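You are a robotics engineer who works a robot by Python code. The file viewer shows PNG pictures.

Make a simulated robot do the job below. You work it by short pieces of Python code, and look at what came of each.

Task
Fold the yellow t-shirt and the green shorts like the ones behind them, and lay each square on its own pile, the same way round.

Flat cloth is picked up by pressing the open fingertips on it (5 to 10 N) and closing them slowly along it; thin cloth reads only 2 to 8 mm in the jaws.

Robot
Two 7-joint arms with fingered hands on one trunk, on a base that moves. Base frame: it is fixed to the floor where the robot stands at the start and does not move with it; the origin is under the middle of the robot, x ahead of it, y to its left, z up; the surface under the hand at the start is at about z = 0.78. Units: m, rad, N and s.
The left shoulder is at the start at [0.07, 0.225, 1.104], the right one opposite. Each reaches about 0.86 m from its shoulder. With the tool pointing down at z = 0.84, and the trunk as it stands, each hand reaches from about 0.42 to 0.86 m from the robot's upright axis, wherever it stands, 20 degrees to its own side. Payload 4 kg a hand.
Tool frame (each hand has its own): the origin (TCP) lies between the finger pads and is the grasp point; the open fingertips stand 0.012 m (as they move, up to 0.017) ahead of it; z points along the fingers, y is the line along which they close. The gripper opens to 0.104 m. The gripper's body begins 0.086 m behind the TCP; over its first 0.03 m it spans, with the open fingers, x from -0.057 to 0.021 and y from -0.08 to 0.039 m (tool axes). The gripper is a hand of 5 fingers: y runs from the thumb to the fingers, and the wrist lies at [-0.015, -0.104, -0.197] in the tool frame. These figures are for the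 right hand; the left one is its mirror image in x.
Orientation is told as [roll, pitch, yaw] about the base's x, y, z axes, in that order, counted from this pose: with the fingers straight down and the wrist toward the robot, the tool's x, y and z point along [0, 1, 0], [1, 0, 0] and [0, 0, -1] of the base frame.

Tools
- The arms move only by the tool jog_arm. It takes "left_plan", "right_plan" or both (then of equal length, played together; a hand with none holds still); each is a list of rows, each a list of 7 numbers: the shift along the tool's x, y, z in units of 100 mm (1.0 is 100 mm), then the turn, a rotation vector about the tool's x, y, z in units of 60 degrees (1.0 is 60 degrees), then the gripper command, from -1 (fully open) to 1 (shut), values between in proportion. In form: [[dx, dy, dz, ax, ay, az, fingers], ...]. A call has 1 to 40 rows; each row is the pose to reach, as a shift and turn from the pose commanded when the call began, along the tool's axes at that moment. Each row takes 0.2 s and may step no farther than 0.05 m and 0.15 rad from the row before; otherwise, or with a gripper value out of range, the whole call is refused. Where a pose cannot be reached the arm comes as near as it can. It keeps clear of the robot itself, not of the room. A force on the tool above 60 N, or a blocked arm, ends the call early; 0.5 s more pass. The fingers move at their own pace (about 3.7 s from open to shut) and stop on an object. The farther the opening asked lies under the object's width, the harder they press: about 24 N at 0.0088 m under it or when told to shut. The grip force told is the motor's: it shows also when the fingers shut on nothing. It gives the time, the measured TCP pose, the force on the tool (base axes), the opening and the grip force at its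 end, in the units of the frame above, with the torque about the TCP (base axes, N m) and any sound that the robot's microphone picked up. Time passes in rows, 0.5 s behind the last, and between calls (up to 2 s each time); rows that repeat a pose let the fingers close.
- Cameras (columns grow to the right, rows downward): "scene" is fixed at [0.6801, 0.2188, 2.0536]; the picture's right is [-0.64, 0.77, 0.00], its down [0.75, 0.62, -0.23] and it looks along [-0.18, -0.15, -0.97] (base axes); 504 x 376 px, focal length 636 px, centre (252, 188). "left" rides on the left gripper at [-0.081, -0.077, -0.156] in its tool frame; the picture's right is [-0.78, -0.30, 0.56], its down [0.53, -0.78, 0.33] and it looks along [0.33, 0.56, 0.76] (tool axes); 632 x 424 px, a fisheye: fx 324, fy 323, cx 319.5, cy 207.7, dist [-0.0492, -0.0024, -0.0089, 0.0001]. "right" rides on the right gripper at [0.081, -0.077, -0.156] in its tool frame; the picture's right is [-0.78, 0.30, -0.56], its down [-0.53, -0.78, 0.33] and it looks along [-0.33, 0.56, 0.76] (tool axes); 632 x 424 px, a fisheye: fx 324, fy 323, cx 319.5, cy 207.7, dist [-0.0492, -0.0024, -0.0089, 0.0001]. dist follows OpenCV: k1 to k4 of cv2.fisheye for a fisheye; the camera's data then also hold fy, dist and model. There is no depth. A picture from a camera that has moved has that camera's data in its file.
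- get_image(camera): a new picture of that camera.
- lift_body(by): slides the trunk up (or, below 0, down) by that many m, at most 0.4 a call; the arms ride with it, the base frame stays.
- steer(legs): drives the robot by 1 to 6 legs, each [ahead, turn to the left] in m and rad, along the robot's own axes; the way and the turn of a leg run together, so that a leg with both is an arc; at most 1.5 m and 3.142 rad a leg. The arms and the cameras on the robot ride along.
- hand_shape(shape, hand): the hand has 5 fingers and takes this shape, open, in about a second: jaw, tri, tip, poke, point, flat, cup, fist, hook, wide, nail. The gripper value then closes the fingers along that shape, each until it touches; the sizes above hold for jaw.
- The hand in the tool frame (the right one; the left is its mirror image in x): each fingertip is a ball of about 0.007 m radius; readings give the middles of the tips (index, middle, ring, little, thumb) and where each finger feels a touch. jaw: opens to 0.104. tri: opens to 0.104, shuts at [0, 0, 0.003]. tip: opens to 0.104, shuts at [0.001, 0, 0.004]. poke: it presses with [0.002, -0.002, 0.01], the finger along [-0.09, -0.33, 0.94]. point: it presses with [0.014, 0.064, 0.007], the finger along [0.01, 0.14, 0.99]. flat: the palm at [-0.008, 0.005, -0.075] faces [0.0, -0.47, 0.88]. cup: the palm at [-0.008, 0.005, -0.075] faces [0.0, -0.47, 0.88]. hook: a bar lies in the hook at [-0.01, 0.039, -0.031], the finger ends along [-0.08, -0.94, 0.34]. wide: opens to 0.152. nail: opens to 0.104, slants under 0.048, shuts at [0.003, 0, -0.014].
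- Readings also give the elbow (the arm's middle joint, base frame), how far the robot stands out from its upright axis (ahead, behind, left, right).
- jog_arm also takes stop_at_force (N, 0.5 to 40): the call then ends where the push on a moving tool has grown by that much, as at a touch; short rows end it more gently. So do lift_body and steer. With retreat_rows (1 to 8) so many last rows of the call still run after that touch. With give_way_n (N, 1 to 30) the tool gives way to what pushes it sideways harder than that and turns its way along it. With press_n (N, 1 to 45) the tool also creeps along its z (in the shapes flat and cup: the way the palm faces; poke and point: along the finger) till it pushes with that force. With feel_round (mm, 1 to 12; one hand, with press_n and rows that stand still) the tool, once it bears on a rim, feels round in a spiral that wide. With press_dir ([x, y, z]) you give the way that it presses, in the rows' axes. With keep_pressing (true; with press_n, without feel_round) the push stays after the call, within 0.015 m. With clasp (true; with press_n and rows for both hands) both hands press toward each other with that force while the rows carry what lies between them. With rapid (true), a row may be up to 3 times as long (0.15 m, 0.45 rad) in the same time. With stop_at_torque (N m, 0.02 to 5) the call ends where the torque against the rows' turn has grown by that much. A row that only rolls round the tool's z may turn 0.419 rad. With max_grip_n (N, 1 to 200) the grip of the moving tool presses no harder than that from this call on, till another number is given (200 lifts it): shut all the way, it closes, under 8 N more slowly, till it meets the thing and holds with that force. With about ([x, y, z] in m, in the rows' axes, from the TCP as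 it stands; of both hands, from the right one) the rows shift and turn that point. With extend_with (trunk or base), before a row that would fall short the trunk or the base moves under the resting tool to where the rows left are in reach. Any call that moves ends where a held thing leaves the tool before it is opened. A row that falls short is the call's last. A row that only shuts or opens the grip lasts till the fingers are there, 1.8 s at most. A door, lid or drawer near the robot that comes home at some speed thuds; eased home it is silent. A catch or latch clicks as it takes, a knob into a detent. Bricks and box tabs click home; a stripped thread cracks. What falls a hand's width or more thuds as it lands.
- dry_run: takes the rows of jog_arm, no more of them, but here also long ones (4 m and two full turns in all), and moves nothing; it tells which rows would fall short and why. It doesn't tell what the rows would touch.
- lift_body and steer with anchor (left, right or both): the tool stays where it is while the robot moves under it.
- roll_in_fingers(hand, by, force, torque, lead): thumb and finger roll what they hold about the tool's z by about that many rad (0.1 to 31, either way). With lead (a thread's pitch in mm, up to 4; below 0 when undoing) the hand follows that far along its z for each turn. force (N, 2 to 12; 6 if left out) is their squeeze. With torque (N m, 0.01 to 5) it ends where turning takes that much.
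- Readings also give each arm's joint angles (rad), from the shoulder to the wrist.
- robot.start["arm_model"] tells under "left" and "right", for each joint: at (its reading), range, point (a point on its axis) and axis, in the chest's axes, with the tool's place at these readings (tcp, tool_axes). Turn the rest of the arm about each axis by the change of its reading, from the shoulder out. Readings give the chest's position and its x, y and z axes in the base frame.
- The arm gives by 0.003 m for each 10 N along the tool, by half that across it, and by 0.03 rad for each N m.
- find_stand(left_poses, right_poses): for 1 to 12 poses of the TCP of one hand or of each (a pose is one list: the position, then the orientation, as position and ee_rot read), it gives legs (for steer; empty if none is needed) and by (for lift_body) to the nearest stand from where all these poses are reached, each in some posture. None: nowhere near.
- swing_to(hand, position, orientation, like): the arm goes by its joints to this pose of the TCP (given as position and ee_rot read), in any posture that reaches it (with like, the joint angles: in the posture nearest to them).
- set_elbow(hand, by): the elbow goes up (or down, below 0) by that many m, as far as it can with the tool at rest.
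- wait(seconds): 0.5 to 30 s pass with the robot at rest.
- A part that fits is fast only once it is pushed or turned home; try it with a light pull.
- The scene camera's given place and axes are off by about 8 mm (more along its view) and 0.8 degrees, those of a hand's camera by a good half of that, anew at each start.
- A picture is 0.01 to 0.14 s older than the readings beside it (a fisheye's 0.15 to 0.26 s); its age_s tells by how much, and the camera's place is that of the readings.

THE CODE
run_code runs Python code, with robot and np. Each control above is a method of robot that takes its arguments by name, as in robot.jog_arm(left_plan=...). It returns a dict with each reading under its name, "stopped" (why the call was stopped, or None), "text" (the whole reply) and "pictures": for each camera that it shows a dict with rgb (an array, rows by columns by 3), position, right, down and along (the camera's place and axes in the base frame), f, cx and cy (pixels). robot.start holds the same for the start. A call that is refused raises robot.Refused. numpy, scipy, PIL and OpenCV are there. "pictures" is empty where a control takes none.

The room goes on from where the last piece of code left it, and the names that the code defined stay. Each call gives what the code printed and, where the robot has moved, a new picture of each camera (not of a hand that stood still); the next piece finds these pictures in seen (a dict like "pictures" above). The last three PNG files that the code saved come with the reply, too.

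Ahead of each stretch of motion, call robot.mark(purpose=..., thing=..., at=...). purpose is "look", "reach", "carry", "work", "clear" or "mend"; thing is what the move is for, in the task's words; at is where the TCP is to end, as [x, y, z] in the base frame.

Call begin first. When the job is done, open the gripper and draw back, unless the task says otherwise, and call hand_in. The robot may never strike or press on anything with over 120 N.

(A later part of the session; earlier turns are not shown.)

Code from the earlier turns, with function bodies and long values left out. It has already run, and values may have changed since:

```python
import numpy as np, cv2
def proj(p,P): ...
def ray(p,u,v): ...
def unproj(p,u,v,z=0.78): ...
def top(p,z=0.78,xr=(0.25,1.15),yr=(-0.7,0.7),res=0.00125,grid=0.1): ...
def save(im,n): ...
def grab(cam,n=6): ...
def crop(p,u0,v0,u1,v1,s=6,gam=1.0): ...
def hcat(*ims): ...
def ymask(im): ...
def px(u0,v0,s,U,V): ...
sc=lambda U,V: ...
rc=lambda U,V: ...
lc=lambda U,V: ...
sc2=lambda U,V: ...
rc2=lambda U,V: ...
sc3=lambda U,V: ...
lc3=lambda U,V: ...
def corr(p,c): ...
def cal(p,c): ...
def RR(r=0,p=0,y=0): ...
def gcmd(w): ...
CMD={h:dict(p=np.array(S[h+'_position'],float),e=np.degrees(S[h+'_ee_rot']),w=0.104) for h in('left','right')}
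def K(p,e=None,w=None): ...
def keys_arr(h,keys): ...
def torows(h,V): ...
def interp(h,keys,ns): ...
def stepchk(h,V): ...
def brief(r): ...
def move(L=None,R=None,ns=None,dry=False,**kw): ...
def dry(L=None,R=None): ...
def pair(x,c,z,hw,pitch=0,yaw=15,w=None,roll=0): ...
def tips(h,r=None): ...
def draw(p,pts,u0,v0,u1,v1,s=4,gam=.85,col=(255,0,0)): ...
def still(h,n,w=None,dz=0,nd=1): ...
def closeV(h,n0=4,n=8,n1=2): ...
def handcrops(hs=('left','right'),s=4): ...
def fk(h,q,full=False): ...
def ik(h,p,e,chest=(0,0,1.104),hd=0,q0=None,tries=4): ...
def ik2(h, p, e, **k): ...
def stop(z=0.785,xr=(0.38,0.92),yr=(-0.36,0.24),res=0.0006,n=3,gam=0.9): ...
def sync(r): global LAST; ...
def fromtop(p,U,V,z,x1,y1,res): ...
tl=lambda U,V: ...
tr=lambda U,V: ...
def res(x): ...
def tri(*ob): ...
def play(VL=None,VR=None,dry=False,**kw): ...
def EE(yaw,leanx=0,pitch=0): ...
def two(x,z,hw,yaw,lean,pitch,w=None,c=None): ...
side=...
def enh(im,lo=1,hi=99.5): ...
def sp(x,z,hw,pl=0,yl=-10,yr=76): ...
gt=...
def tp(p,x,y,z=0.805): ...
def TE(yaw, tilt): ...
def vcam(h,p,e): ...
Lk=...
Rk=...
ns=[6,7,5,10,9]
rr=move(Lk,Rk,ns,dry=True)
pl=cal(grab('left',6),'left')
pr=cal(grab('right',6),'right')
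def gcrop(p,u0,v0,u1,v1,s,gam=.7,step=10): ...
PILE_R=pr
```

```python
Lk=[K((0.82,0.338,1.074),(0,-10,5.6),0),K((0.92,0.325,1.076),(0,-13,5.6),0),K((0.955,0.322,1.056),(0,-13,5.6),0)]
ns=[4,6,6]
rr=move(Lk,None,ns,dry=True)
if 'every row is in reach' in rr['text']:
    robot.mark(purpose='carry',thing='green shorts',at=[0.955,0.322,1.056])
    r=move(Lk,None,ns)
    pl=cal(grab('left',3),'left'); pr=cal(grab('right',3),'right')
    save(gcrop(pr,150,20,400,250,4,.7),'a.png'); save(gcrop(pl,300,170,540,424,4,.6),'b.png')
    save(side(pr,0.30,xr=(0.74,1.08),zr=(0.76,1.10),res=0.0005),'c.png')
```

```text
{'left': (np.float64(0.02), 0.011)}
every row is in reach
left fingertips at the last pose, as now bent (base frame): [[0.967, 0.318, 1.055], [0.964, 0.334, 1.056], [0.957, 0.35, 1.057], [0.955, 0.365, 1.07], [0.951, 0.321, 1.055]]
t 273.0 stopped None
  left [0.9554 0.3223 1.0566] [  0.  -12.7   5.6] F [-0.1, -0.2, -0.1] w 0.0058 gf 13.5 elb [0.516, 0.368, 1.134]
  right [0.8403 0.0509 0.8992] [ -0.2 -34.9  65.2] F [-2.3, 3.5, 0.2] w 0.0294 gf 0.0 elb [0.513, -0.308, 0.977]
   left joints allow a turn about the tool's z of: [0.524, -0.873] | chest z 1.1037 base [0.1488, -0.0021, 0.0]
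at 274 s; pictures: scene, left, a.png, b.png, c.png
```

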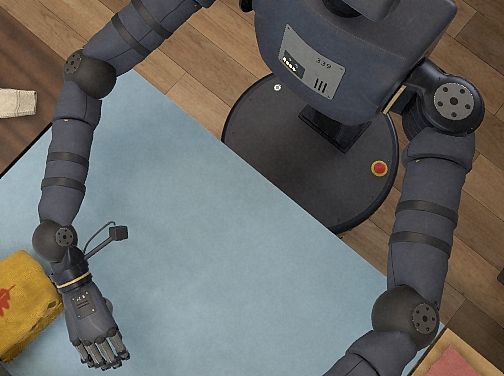

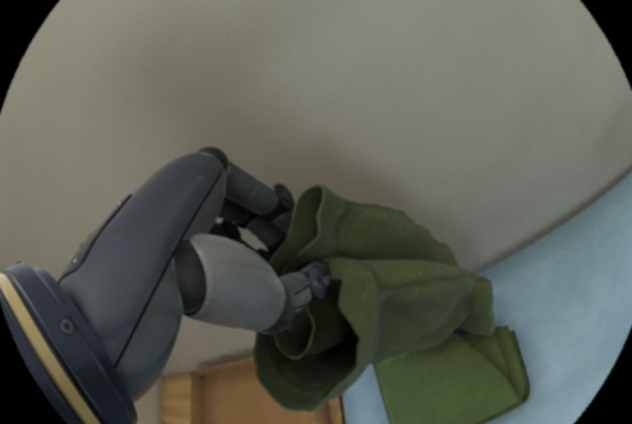

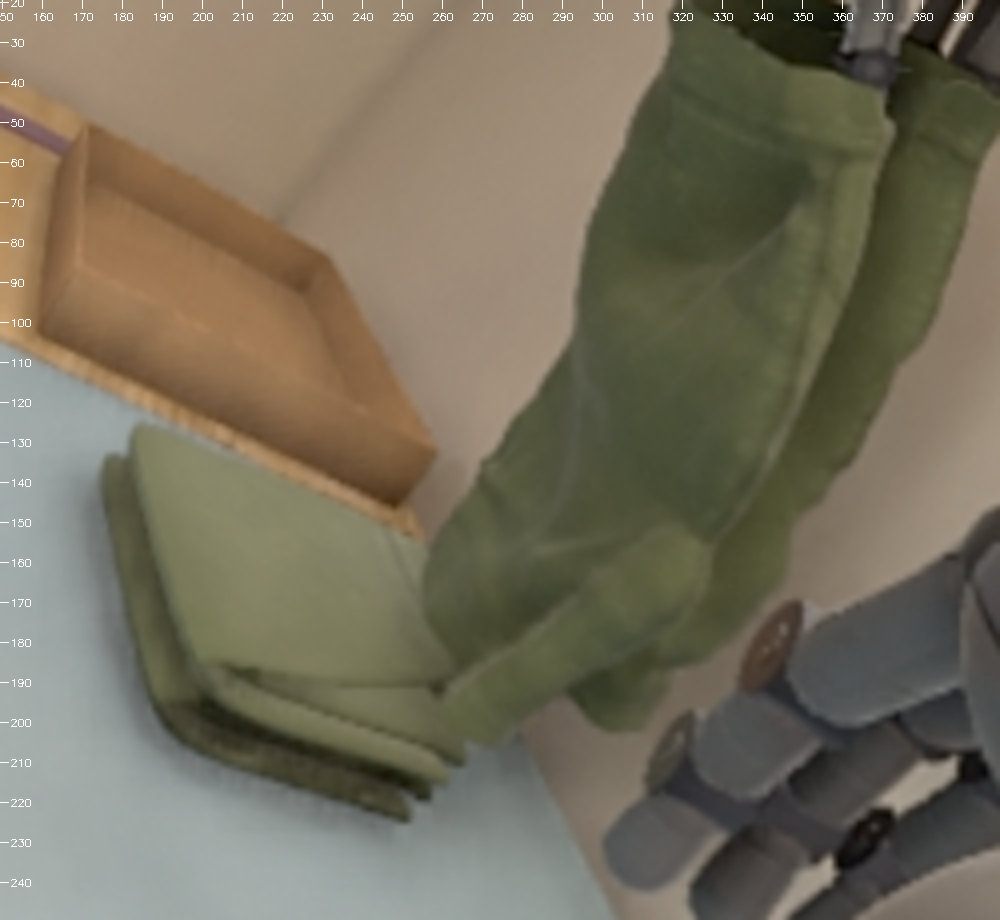

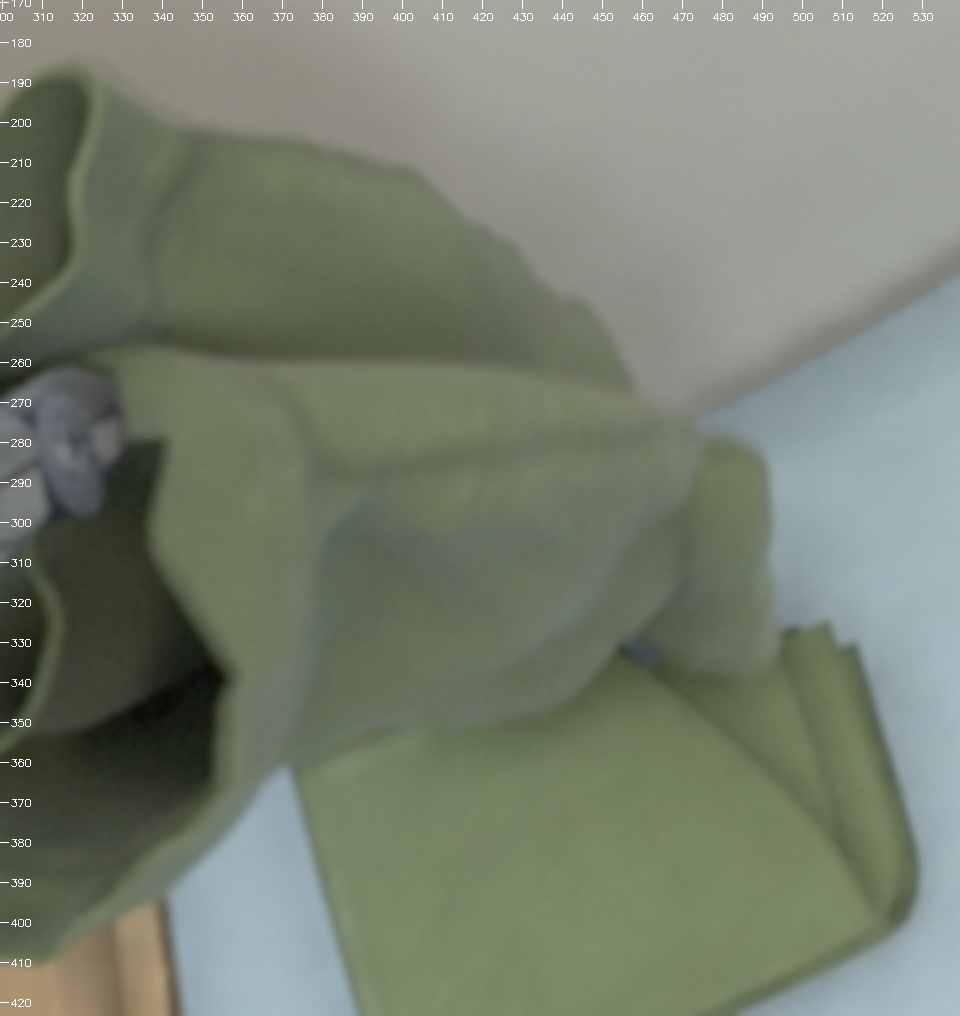

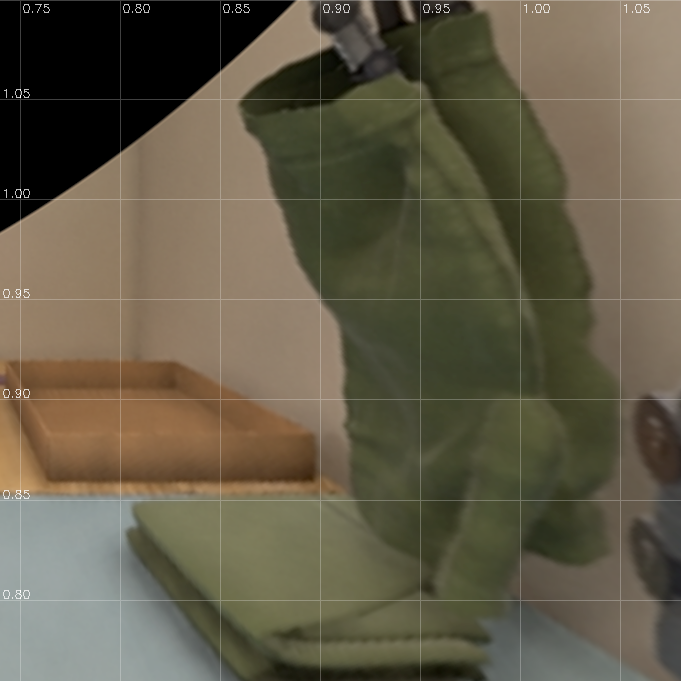

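```python
pl=cal(grab('left',6),'left'); pr=cal(grab('right',6),'right')
print(tri((pl,(491,336)),(pr,(260,194))))
print(tri((pl,(490,284)),(pr,(277,205))))
for uv in [(255,166),(262,186),(269,136),(310,202),(325,156)]:
    for y in (0.26,0.28,0.30,0.33,0.36,0.39):
        d=ray(pr,*uv); o=pr['position']; P=o+d*(y-o[1])/d[1]; print(uv,y,P.round(3),proj(pl,P).round(0))
print(CMD)
```

```text
(array([0.9348, 0.2664, 0.8202]), [[-0.2, 0.6], [0.5, 0.3]])
(array([0.98  , 0.256 , 0.8202]), [[-2.3, 14.1], [11.1, 4.5]])
(255, 166) 0.26 [0.898 0.26  0.856] [501. 361.]
(255, 166) 0.28 [0.91  0.28  0.848] [481. 359.]
(255, 166) 0.3 [0.923 0.3   0.839] [462. 356.]
(255, 166) 0.33 [0.941 0.33  0.827] [437. 352.]
(255, 166) 0.36 [0.959 0.36  0.815] [414. 348.]
(255, 166) 0.39 [0.978 0.39  0.803] [394. 344.]
(262, 186) 0.26 [0.924 0.26  0.835] [497. 341.]
(262, 186) 0.28 [0.938 0.28  0.826] [478. 338.]
(262, 186) 0.3 [0.952 0.3   0.816] [461. 335.]
(262, 186) 0.33 [0.973 0.33  0.802] [437. 331.]
(262, 186) 0.36 [0.994 0.36  0.788] [417. 327.]
(262, 186) 0.39 [1.015 0.39  0.774] [398. 323.]
(269, 136) 0.26 [0.888 0.26  0.897] [498. 368.]
(269, 136) 0.28 [0.9   0.28  0.891] [475. 365.]
(269, 136) 0.3 [0.912 0.3   0.886] [454. 362.]
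(269, 136) 0.33 [0.929 0.33  0.877] [424. 357.]
(269, 136) 0.36 [0.947 0.36  0.869] [398. 352.]
(269, 136) 0.39 [0.964 0.39  0.861] [375. 347.]
(310, 202) 0.26 [1.006 0.26  0.842] [474. 275.]
(310, 202) 0.28 [1.025 0.28  0.833] [456. 271.]
(310, 202) 0.3 [1.044 0.3   0.824] [439. 267.]
(310, 202) 0.33 [1.073 0.33  0.81 ] [416. 262.]
(310, 202) 0.36 [1.102 0.36  0.797] [397. 258.]
(310, 202) 0.39 [1.131 0.39  0.783] [380. 254.]
(325, 156) 0.26 [0.973 0.26  0.91 ] [470. 282.]
(325, 156) 0.28 [0.99  0.28  0.905] [447. 277.]
(325, 156) 0.3 [1.007 0.3   0.901] [425. 272.]
(325, 156) 0.33 [1.032 0.33  0.894] [397. 266.]
(325, 156) 0.36 [1.058 0.36  0.887] [372. 260.]
(325, 156) 0.39 [1.083 0.39  0.88 ] [351. 255.]
{'left': {'p': array([0.9554, 0.3223, 1.0566]), 'e': array([  0. , -13. ,   5.6]), 'w': 0.0}, 'right': {'p': array([0.8402, 0.0511, 0.8992]), 'e': array([-6.36110936e-15, -3.50000000e+01,  6.50000000e+01]), 'w': 0.03}}
at 274 s; pictures: none, as the robot has not moved
```

```python
Lk=[K((0.950,0.307,1.040),(0,-13,5.6),0),K((0.922,0.330,1.026),(0,-13,5.6),0),K((0.885,0.355,1.008),(0,-13,5.6),0),K((0.845,0.356,0.982),(0,-13,5.6),0)]
ns=[4,4,4,5]
rr=move(Lk,None,ns,dry=True)
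if 'every row is in reach' in rr['text']:
    robot.mark(purpose='carry',thing='green shorts',at=[0.845,0.356,0.982])
    r=move(Lk,None,ns)
    pl=cal(grab('left',3),'left'); pr=cal(grab('right',3),'right')
    save(gcrop(pr,150,20,360,250,4,.7),'a.png'); save(gcrop(pl,300,150,540,424,4,.6),'b.png')
    save(side(pr,0.30,xr=(0.74,1.08),zr=(0.76,1.06),res=0.0005),'c.png')
```

```text
{'left': (np.float64(0.013), 0.0)}
every row is in reach
left fingertips at the last pose, as now bent (base frame): [[0.856, 0.351, 0.981], [0.853, 0.368, 0.982], [0.846, 0.383, 0.982], [0.844, 0.398, 0.995], [0.841, 0.354, 0.98]]
t 277.6 stopped None
  left [0.8445 0.3557 0.9821] [  0.  -12.8   5.6] F [2.1, -0.4, -0.1] w 0.0058 gf 14.6 elb [0.422, 0.485, 1.089]
  right [0.8403 0.0509 0.8992] [ -0.1 -34.9  65.2] F [-2.8, 3.4, 0.0] w 0.0294 gf 0.0 elb [0.513, -0.308, 0.978]
   left joints allow a turn about the tool's z of: [1.571, -2.094] | chest z 1.1048 base [0.1488, -0.0021, 0.0]
at 278 s; pictures: scene, left, a.png, b.png, c.png
```

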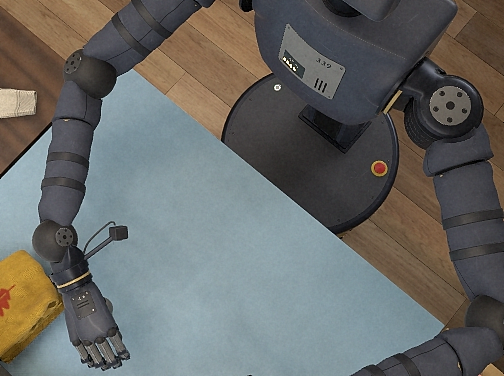

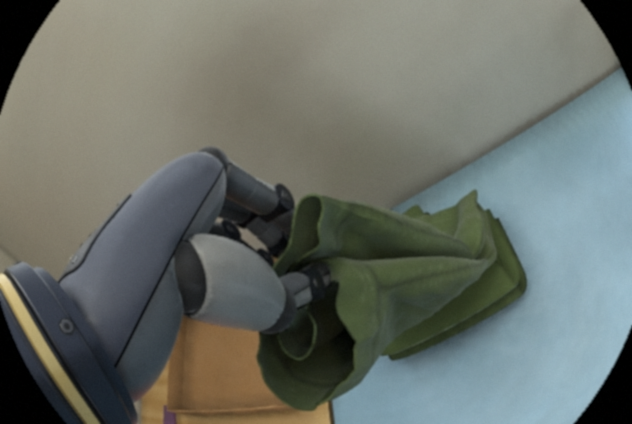

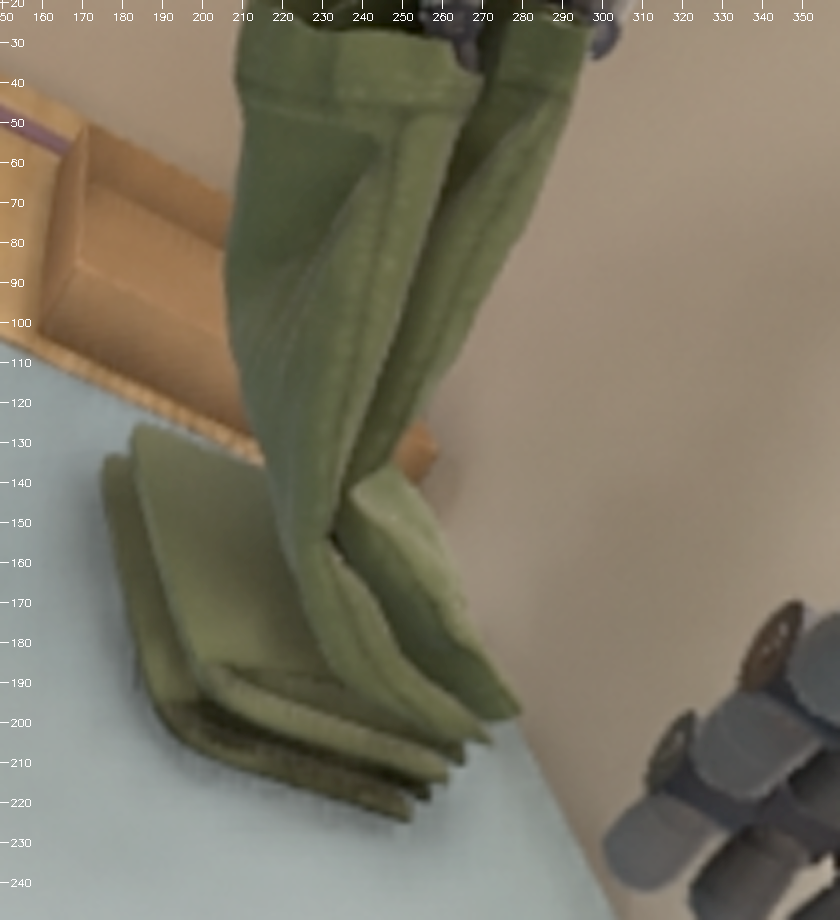

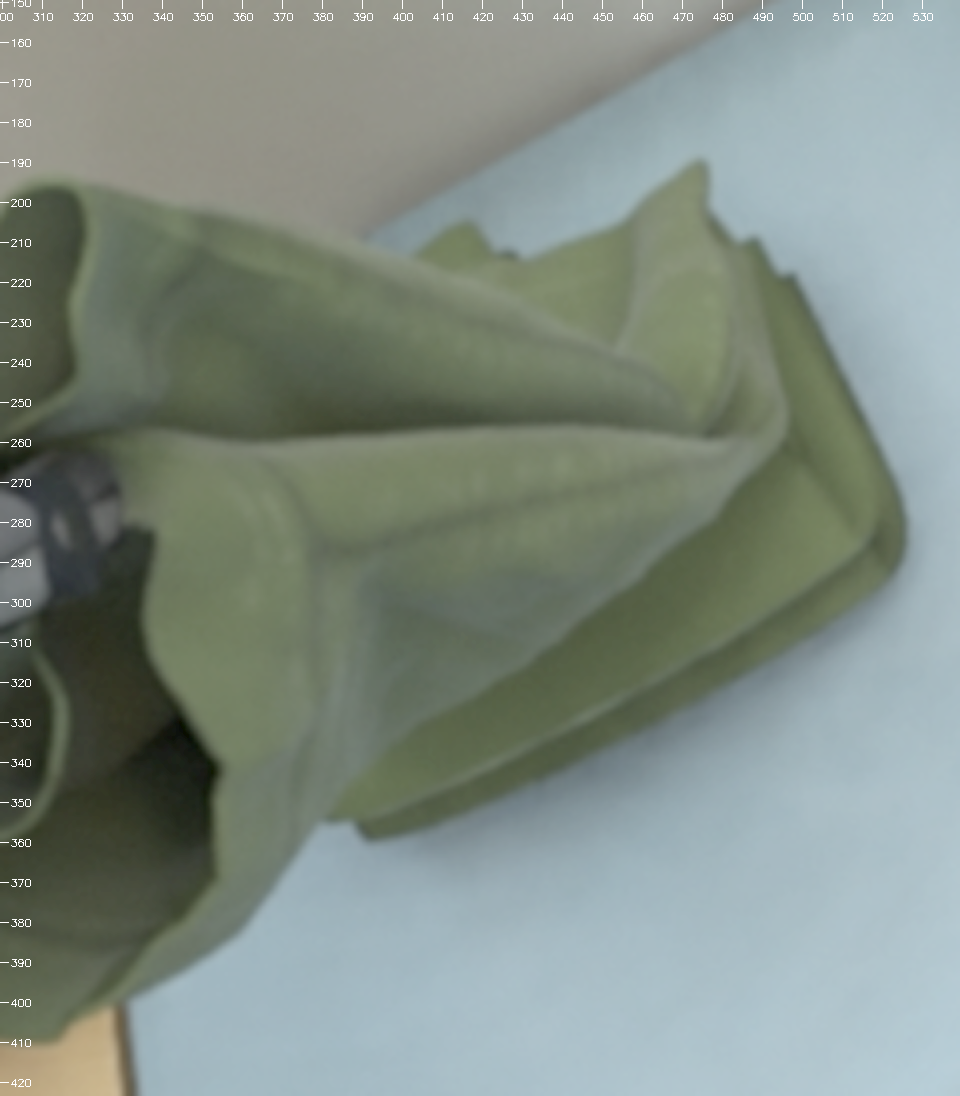

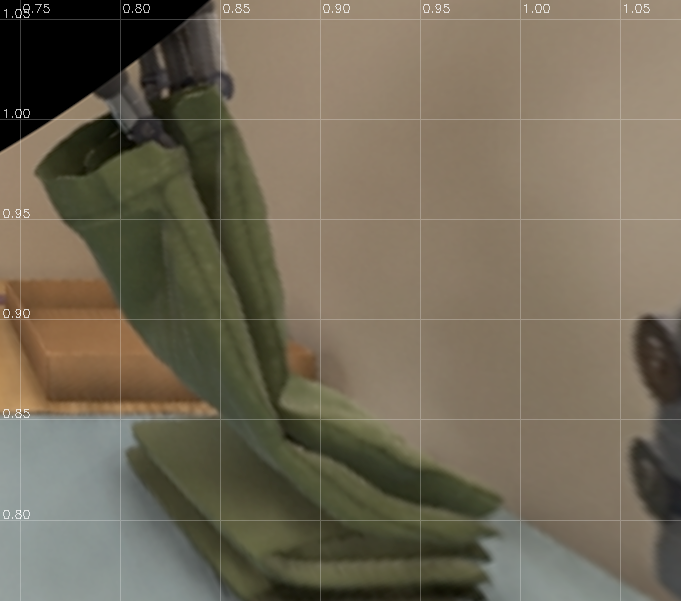

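```python
pl=cal(grab('left',6),'left'); pr=cal(grab('right',6),'right')
print('top leg corner',tri((pl,(475,190)),(pr,(280,197))))
print('kink top',tri((pl,(478,257)),(pr,(236,143))))
print('kink low',tri((pl,(487,260)),(pr,(232,154))))
print('low leg corner',unproj(pr,272,205,z=0.81).round(3),proj(pl,unproj(pr,272,205,z=0.81)))
save(hcat(gt(pl,z=0.815,xr=(0.78,1.04),yr=(0.20,0.46),res=0.0004),gt(pr,z=0.815,xr=(0.78,1.04),yr=(0.20,0.46),res=0.0004)),'a.png')
```

```text
top leg corner (array([0.9508, 0.2514, 0.835 ]), [[-0.1, -0.4], [-0.3, -0.0]])
kink top (array([0.8668, 0.2763, 0.8653]), [[-0.0, -0.3], [-0.2, -0.0]])
kink low (array([0.8671, 0.2704, 0.8527]), [[-0.2, -1.3], [-0.9, -0.2]])
low leg corner [0.964 0.27  0.81 ] [462.08411337 201.09852927]
at 278 s; pictures: a.png
```

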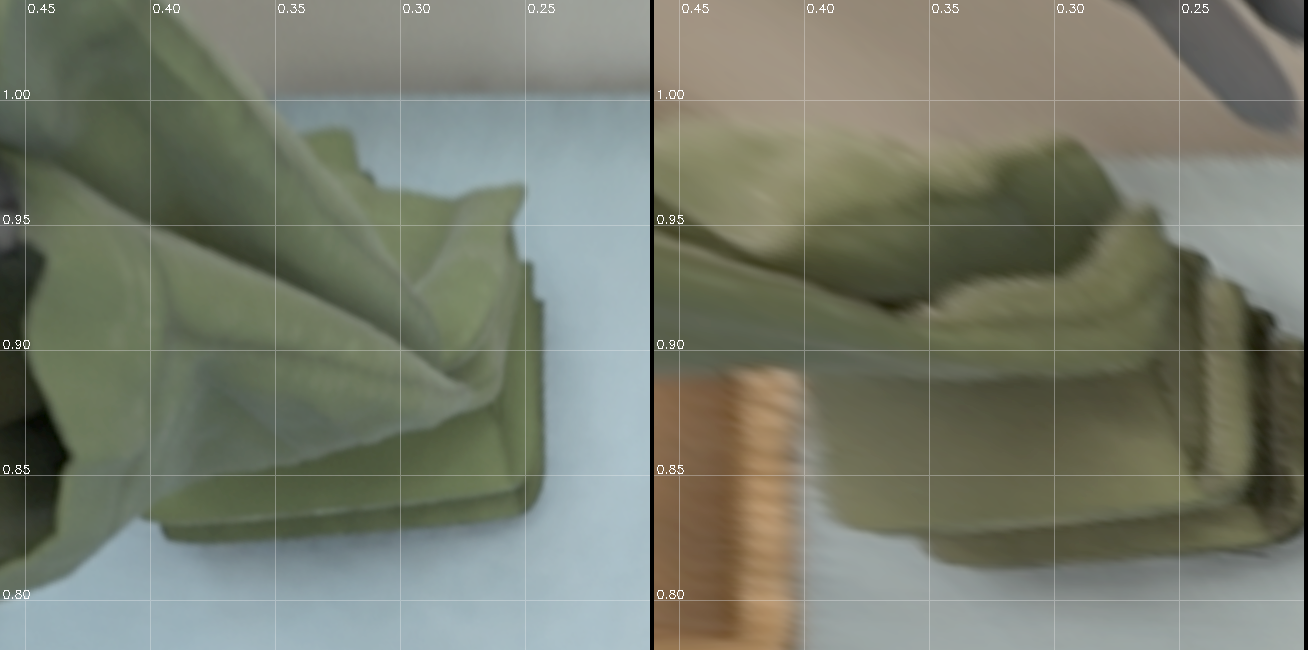

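```python
Lk=[K((0.818,0.351,0.942),(0,-11,5.6),0),K((0.828,0.351,0.926),(0,-8,5.6),0),K((0.872,0.355,0.924),(0,-3,5.6),0),K((0.915,0.359,0.902),(0,1,5.6),0)]
ns=[5,3,5,6]
rr=move(Lk,None,ns,dry=True)
if 'every row is in reach' in rr['text']:
    robot.mark(purpose='work',thing='green shorts',at=[0.915,0.359,0.902])
    r=move(Lk,None,ns)
    pl=cal(grab('left',3),'left'); pr=cal(grab('right',3),'right')
    save(gcrop(pr,150,40,360,250,5,.7),'a.png'); save(gcrop(pl,240,150,600,424,3,.6),'b.png')
    save(side(pr,0.28,xr=(0.76,1.06),zr=(0.76,1.0),res=0.0004),'c.png')
```

```text
{'left': (np.float64(0.013), 0.019)}
every row is in reach
left fingertips at the last pose, as now bent (base frame): [[0.926, 0.355, 0.898], [0.923, 0.371, 0.899], [0.917, 0.387, 0.901], [0.918, 0.402, 0.914], [0.911, 0.358, 0.901]]
t 282.0 stopped None
  left [0.9153 0.3591 0.9017] [0.  0.7 5.7] F [-0.4, 0.0, -0.2] w 0.0054 gf 14.1 elb [0.503, 0.391, 1.079]
  right [0.8403 0.0508 0.8993] [ -0.2 -34.9  65.2] F [-2.9, 3.4, 0.1] w 0.0294 gf 0.1 elb [0.512, -0.308, 0.978]
   left joints allow a turn about the tool's z of: [0.524, -0.873] | chest z 1.1055 base [0.1488, -0.0021, 0.0]
at 282 s; pictures: scene, left, a.png, b.png, c.png
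```

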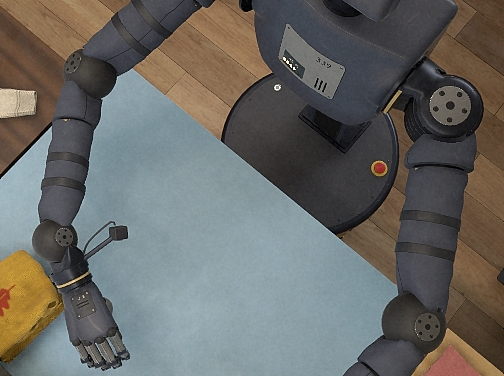

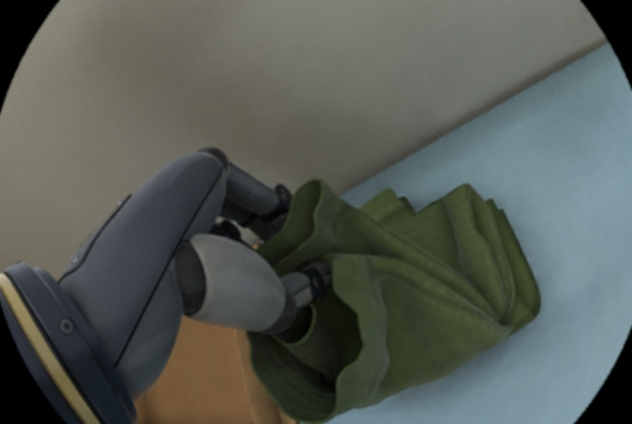

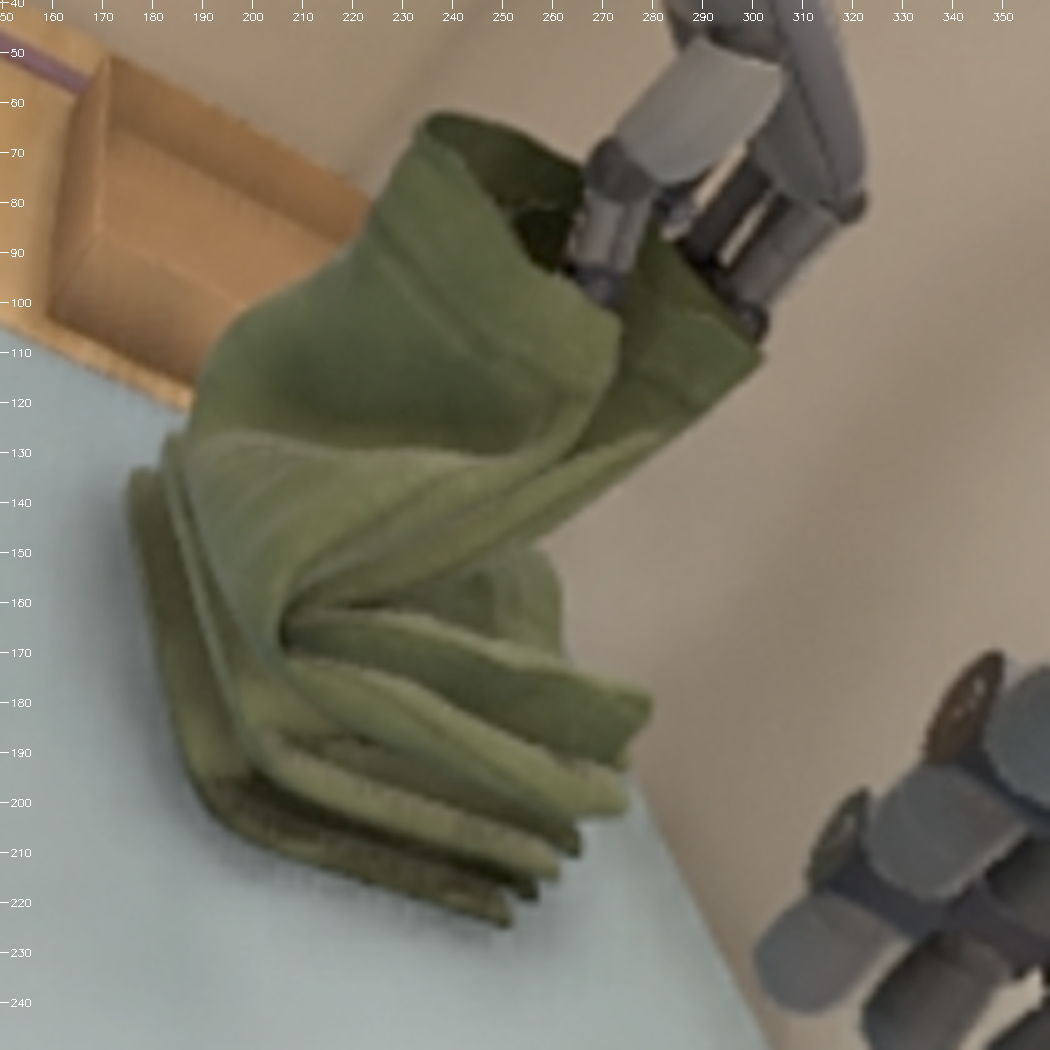

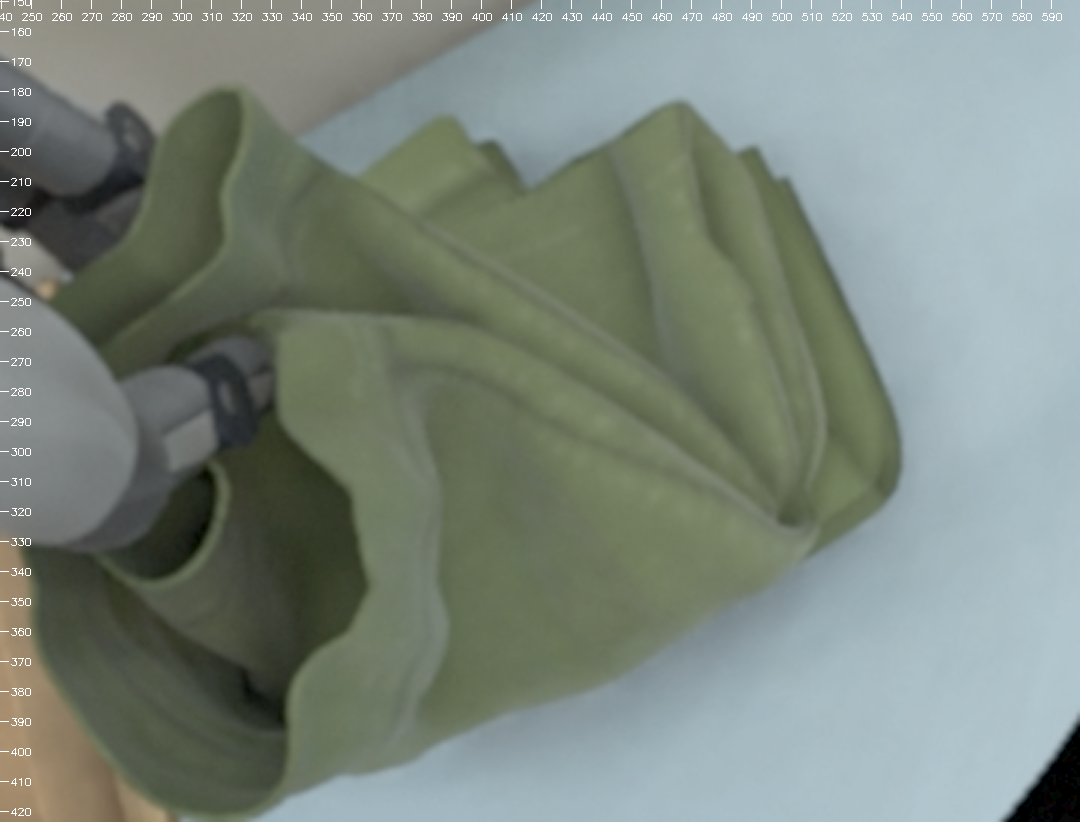

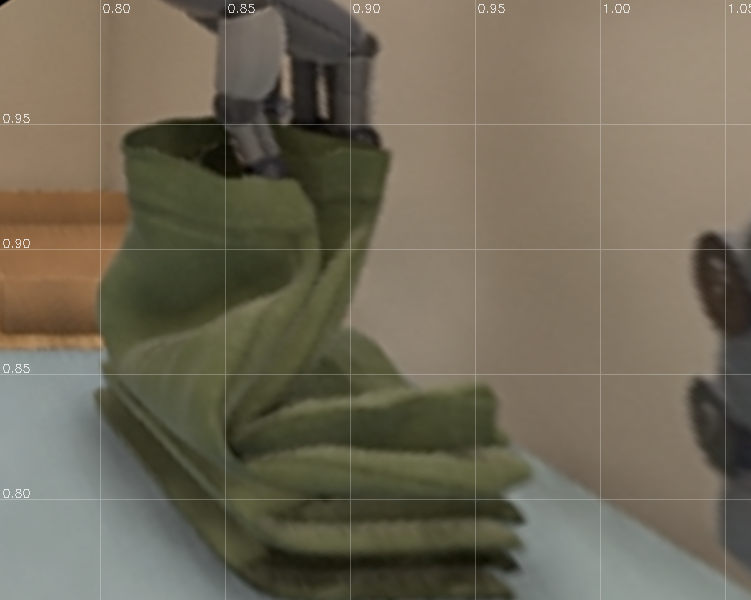

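```python
pl=cal(grab('left',4),'left'); pr=cal(grab('right',4),'right')
print('inner fold',tri((pl,(502,322)),(pr,(207,166))))
print('waist corner',tri((pl,(315,180)),(pr,(302,111))))
print('top leg corner',tri((pl,(466,184)),(pr,(279,180))))
Lk=[K((0.947,0.362,0.872),(0,1,5.6),0),K((0.953,0.3625,0.868),(0,0,5.6),0.014),K((0.962,0.363,0.876),(0,-4,5.6),0.030),K((0.970,0.364,0.935),(0,-14,5.6),0.030)]
ns=[5,3,4,6]
rr=move(Lk,None,ns,dry=True)
```

```text
inner fold (array([0.8522, 0.276 , 0.8229]), [[-0.0, 0.0], [0.0, 0.0]])
waist corner (array([0.9453, 0.3274, 0.9332]), [[0.1, 0.9], [0.3, 0.1]])
top leg corner (array([0.9423, 0.2621, 0.8519]), [[0.1, 1.7], [0.8, 0.2]])
{'left': (np.float64(0.014), 0.039)}
left hand would fall short: row 6, 7, 8, 9, 10 (row 6: the arm is stretched; short by 0.004 m and 0.0 rad; another posture of the arm reaches the last pose; with extend_with the robot looks for a place from which the rows are in reach)
left fingertips at the last pose, as now bent (base frame): [[0.981, 0.36, 0.934], [0.978, 0.376, 0.935], [0.972, 0.392, 0.936], [0.969, 0.407, 0.949], [0.966, 0.363, 0.933]]
at 282 s; pictures: scene
```

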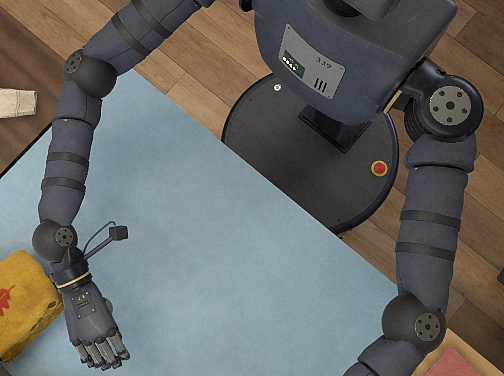

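```python
Lk=[K((0.947,0.362,0.872),(0,-3,5.6),0),K((0.953,0.3625,0.868),(0,-5,5.6),0.014),K((0.963,0.363,0.876),(0,-9,5.6),0.030),K((0.972,0.364,0.935),(0,-16,5.6),0.030)]
ns=[5,3,4,6]
rr=move(Lk,None,ns,dry=True)
if 'every row is in reach' in rr['text']:
    VL=interp('left',Lk,ns)
    robot.mark(purpose='work',thing='green shorts',at=[0.953,0.3625,0.868])
    r=move(Lk,None,ns,stop_at_force=None) if False else move(Lk,None,ns)
    pl=cal(grab('left',3),'left'); pr=cal(grab('right',3),'right')
    save(gcrop(pr,150,60,360,250,5,.7),'a.png'); save(gcrop(pl,240,150,600,424,3,.6),'b.png')
    save(side(pr,0.30,xr=(0.76,1.06),zr=(0.76,1.0),res=0.0004),'c.png')
```

```text
{'left': (np.float64(0.014), 0.027)}
every row is in reach
left fingertips at the last pose, as now bent (base frame): [[0.984, 0.36, 0.935], [0.98, 0.376, 0.935], [0.974, 0.392, 0.936], [0.97, 0.407, 0.949], [0.968, 0.363, 0.933]]
t 286.1 stopped None
  left [0.9713 0.365  0.9355] [ -0.1 -16.1   5.7] F [0.0, -1.1, -0.5] w 0.0291 gf 0.1 elb [0.506, 0.386, 1.077]
  right [0.8401 0.051  0.8994] [ -0.2 -34.9  65.2] F [-3.2, 2.6, 0.5] w 0.0294 gf 0.1 elb [0.512, -0.308, 0.978]
   left joints allow a turn about the tool's z of: [0.349, -0.873] | chest z 1.1055 base [0.1488, -0.0021, 0.0]
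at 286 s; pictures: scene, left, a.png, b.png, c.png
```

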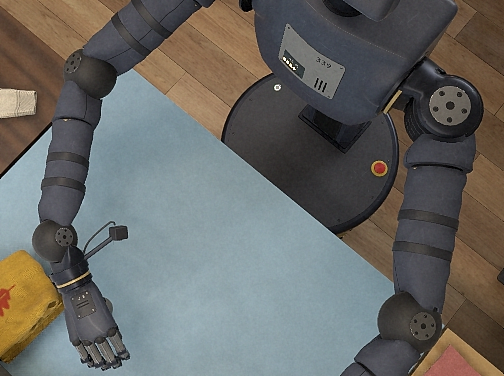

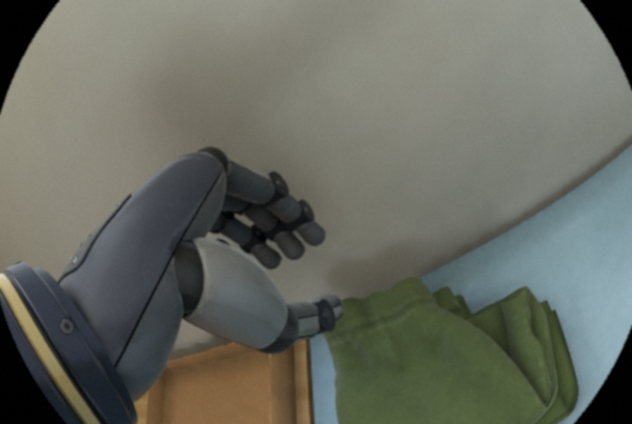

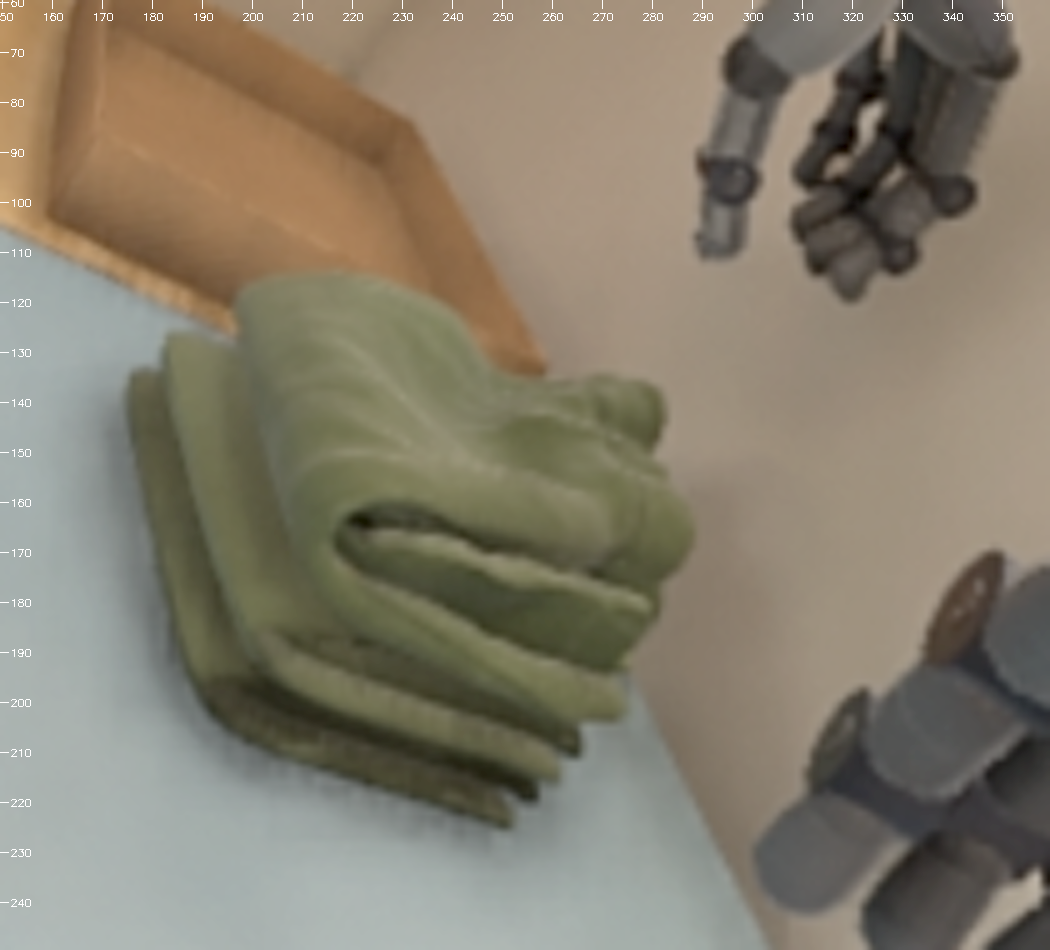

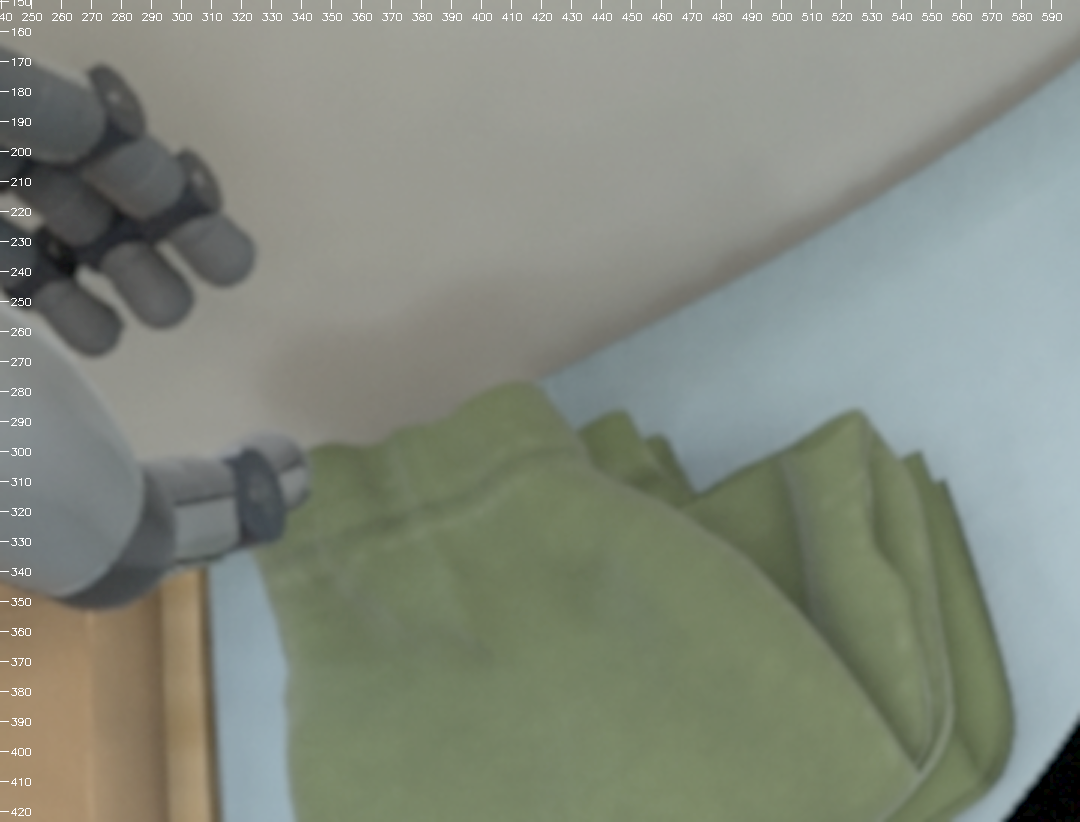

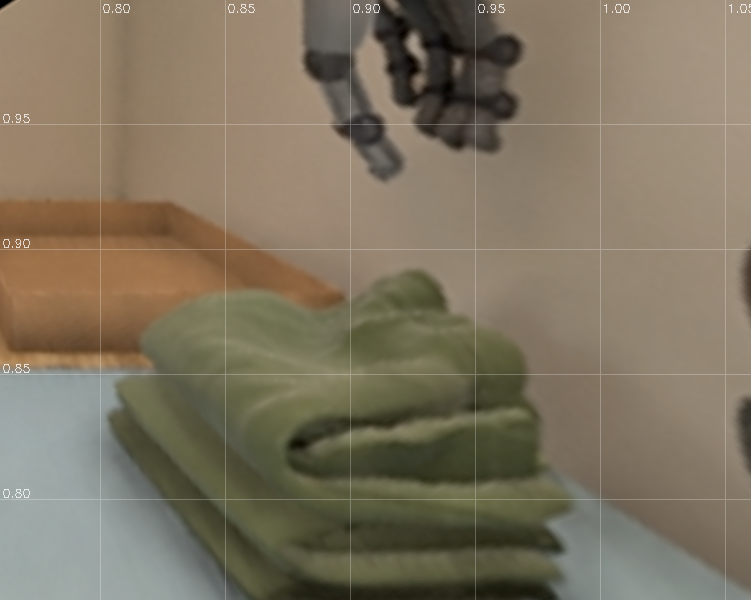

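```python
pl=cal(grab('left',6),'left'); pr=cal(grab('right',6),'right')
print('inner fold',tri((pl,(545,406)),(pr,(217,166))))
print('waist corner',tri((pl,(415,277)),(pr,(288,167))))
print('waist crease corner',tri((pl,(340,298)),(pr,(282,139))))
print('top leg corner',tri((pl,(525,287)),(pr,(279,180))))
for z in (0.82,0.83,0.84):
    print(z,[unproj(pr,*uv,z=z).round(3).tolist() for uv in [(197,120),(205,150),(212,172),(220,114)]],[unproj(pl,*uv,z=z).round(3).tolist() for uv in [(324,333),(335,370),(338,420)]])
save(hcat(gt(pl,z=0.83,xr=(0.80,1.05),yr=(0.20,0.47),res=0.0004),gt(PILE_R,z=0.806,xr=(0.80,1.05),yr=(0.20,0.47),res=0.0004)),'a.png')
```

```text
inner fold (array([0.8615, 0.2706, 0.8305]), [[-0.2, 0.8], [0.4, 0.3]])
waist corner (array([0.9935, 0.3349, 0.8474]), [[-0.0, 0.3], [0.1, 0.0]])
waist crease corner (array([0.9909, 0.3927, 0.8665]), [[-0.3, 1.6], [0.7, 0.3]])
top leg corner (array([0.943 , 0.2619, 0.8519]), [[-0.3, 2.7], [1.3, 0.4]])
0.82 [[0.854, 0.419, 0.82], [0.858, 0.324, 0.82], [0.86, 0.272, 0.82], [0.916, 0.509, 0.82]] [[0.991, 0.444, 0.82], [0.95, 0.435, 0.82], [0.901, 0.436, 0.82]]
0.83 [[0.845, 0.39, 0.83], [0.848, 0.301, 0.83], [0.851, 0.252, 0.83], [0.903, 0.475, 0.83]] [[0.986, 0.437, 0.83], [0.947, 0.428, 0.83], [0.9, 0.429, 0.83]]
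0.84 [[0.836, 0.361, 0.84], [0.839, 0.278, 0.84], [0.841, 0.232, 0.84], [0.89, 0.44, 0.84]] [[0.981, 0.429, 0.84], [0.943, 0.421, 0.84], [0.898, 0.422, 0.84]]
at 286 s; pictures: a.png
```

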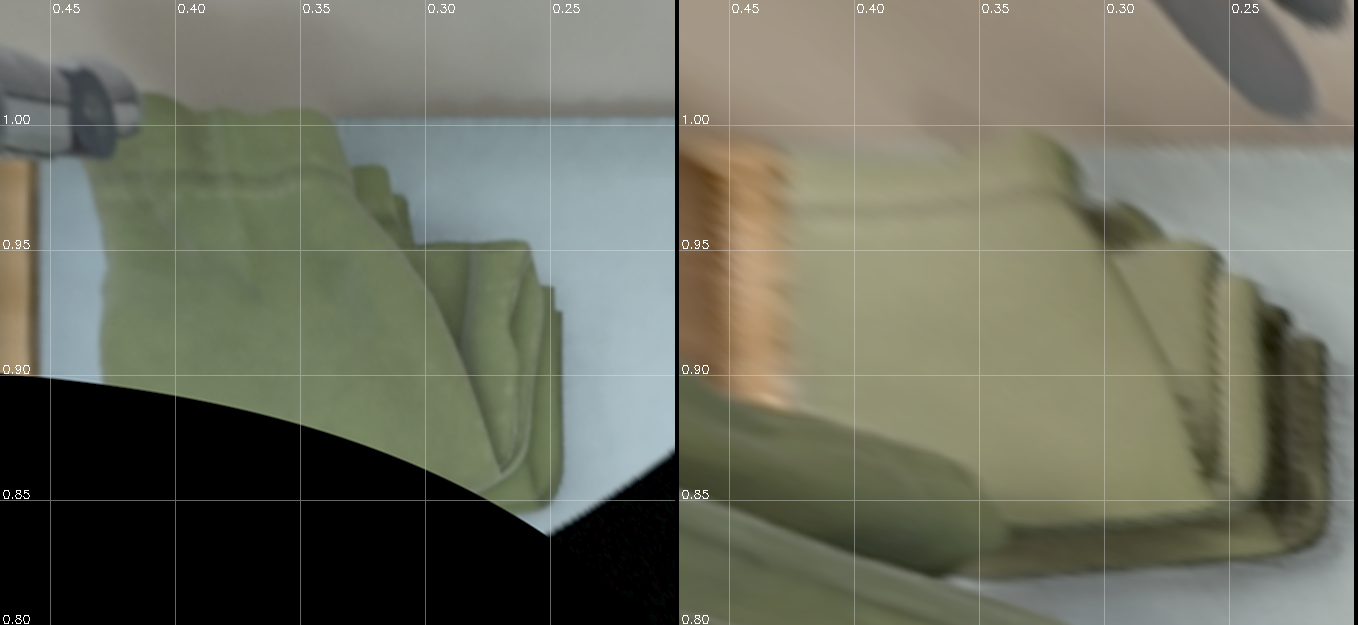

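```python
Lk=[K((0.905,0.36,0.875),TE(5.6,34),0.03)]
rr=move(Lk,None,[8],dry=True)
if 'every row is in reach' in rr['text']:
    robot.mark(purpose='reach',thing='green shorts',at=[0.92,0.36,0.76])
    r=move([K((0.925,0.362,0.925),TE(5.6,25),0.03),K((0.895,0.36,0.895),TE(5.6,34),0.03)],None,[4,4])
    r=robot.hand_shape(shape='flat',hand='left'); LAST=r; CMD['left']['w']=0.104; brief(r)
    print(tips('left').round(3))
    pl=cal(grab('left',4),'left'); pr=cal(grab('right',4),'right')
    save(gcrop(pr,130,20,380,250,4,.7),'a.png'); save(gcrop(pl,240,150,600,424,3,.6),'b.png')
    save(gt(pl,z=0.825,xr=(0.78,1.05),yr=(0.20,0.47),res=0.0004),'c.png')
```

```text
{'left': (np.float64(0.017), 0.058)}
every row is in reach
left fingertips at the last pose, as now bent (base frame): [[0.926, 0.355, 0.884], [0.924, 0.372, 0.884], [0.92, 0.388, 0.887], [0.915, 0.403, 0.899], [0.888, 0.357, 0.86]]
t 288.4 stopped None
  left [0.8951 0.3593 0.8945] [ -0.3 -33.9   6.1] F [0.6, 0.4, 1.6] w 0.0291 gf 0.1 elb [0.414, 0.478, 1.019]
  right [0.8403 0.0508 0.8994] [ -0.2 -34.9  65.2] F [-2.8, 2.6, 0.5] w 0.0294 gf 0.1 elb [0.513, -0.308, 0.978]
   left joints allow a turn about the tool's z of: [0.524, -2.443] | chest z 1.104 base [0.1488, -0.0021, 0.0]
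t 289.3 stopped None
  left [0.8953 0.3594 0.8951] [ -0.3 -33.9   6.1] F [0.8, 0.3, 1.5] w 0.096 gf 0.1 elb [0.414, 0.478, 1.019]
  right [0.8402 0.0508 0.8994] [ -0.2 -34.9  65.2] F [-2.8, 2.5, 0.5] w 0.0294 gf 0.0 elb [0.513, -0.308, 0.978]
    | chest z 1.104 base [0.1488, -0.0021, 0.0]
[[0.961 0.354 0.965]
 [0.968 0.379 0.962]
 [0.958 0.4   0.965]
 [0.931 0.418 0.959]
 [0.918 0.315 0.963]]
at 289 s; pictures: scene, left, a.png, b.png, c.png
```

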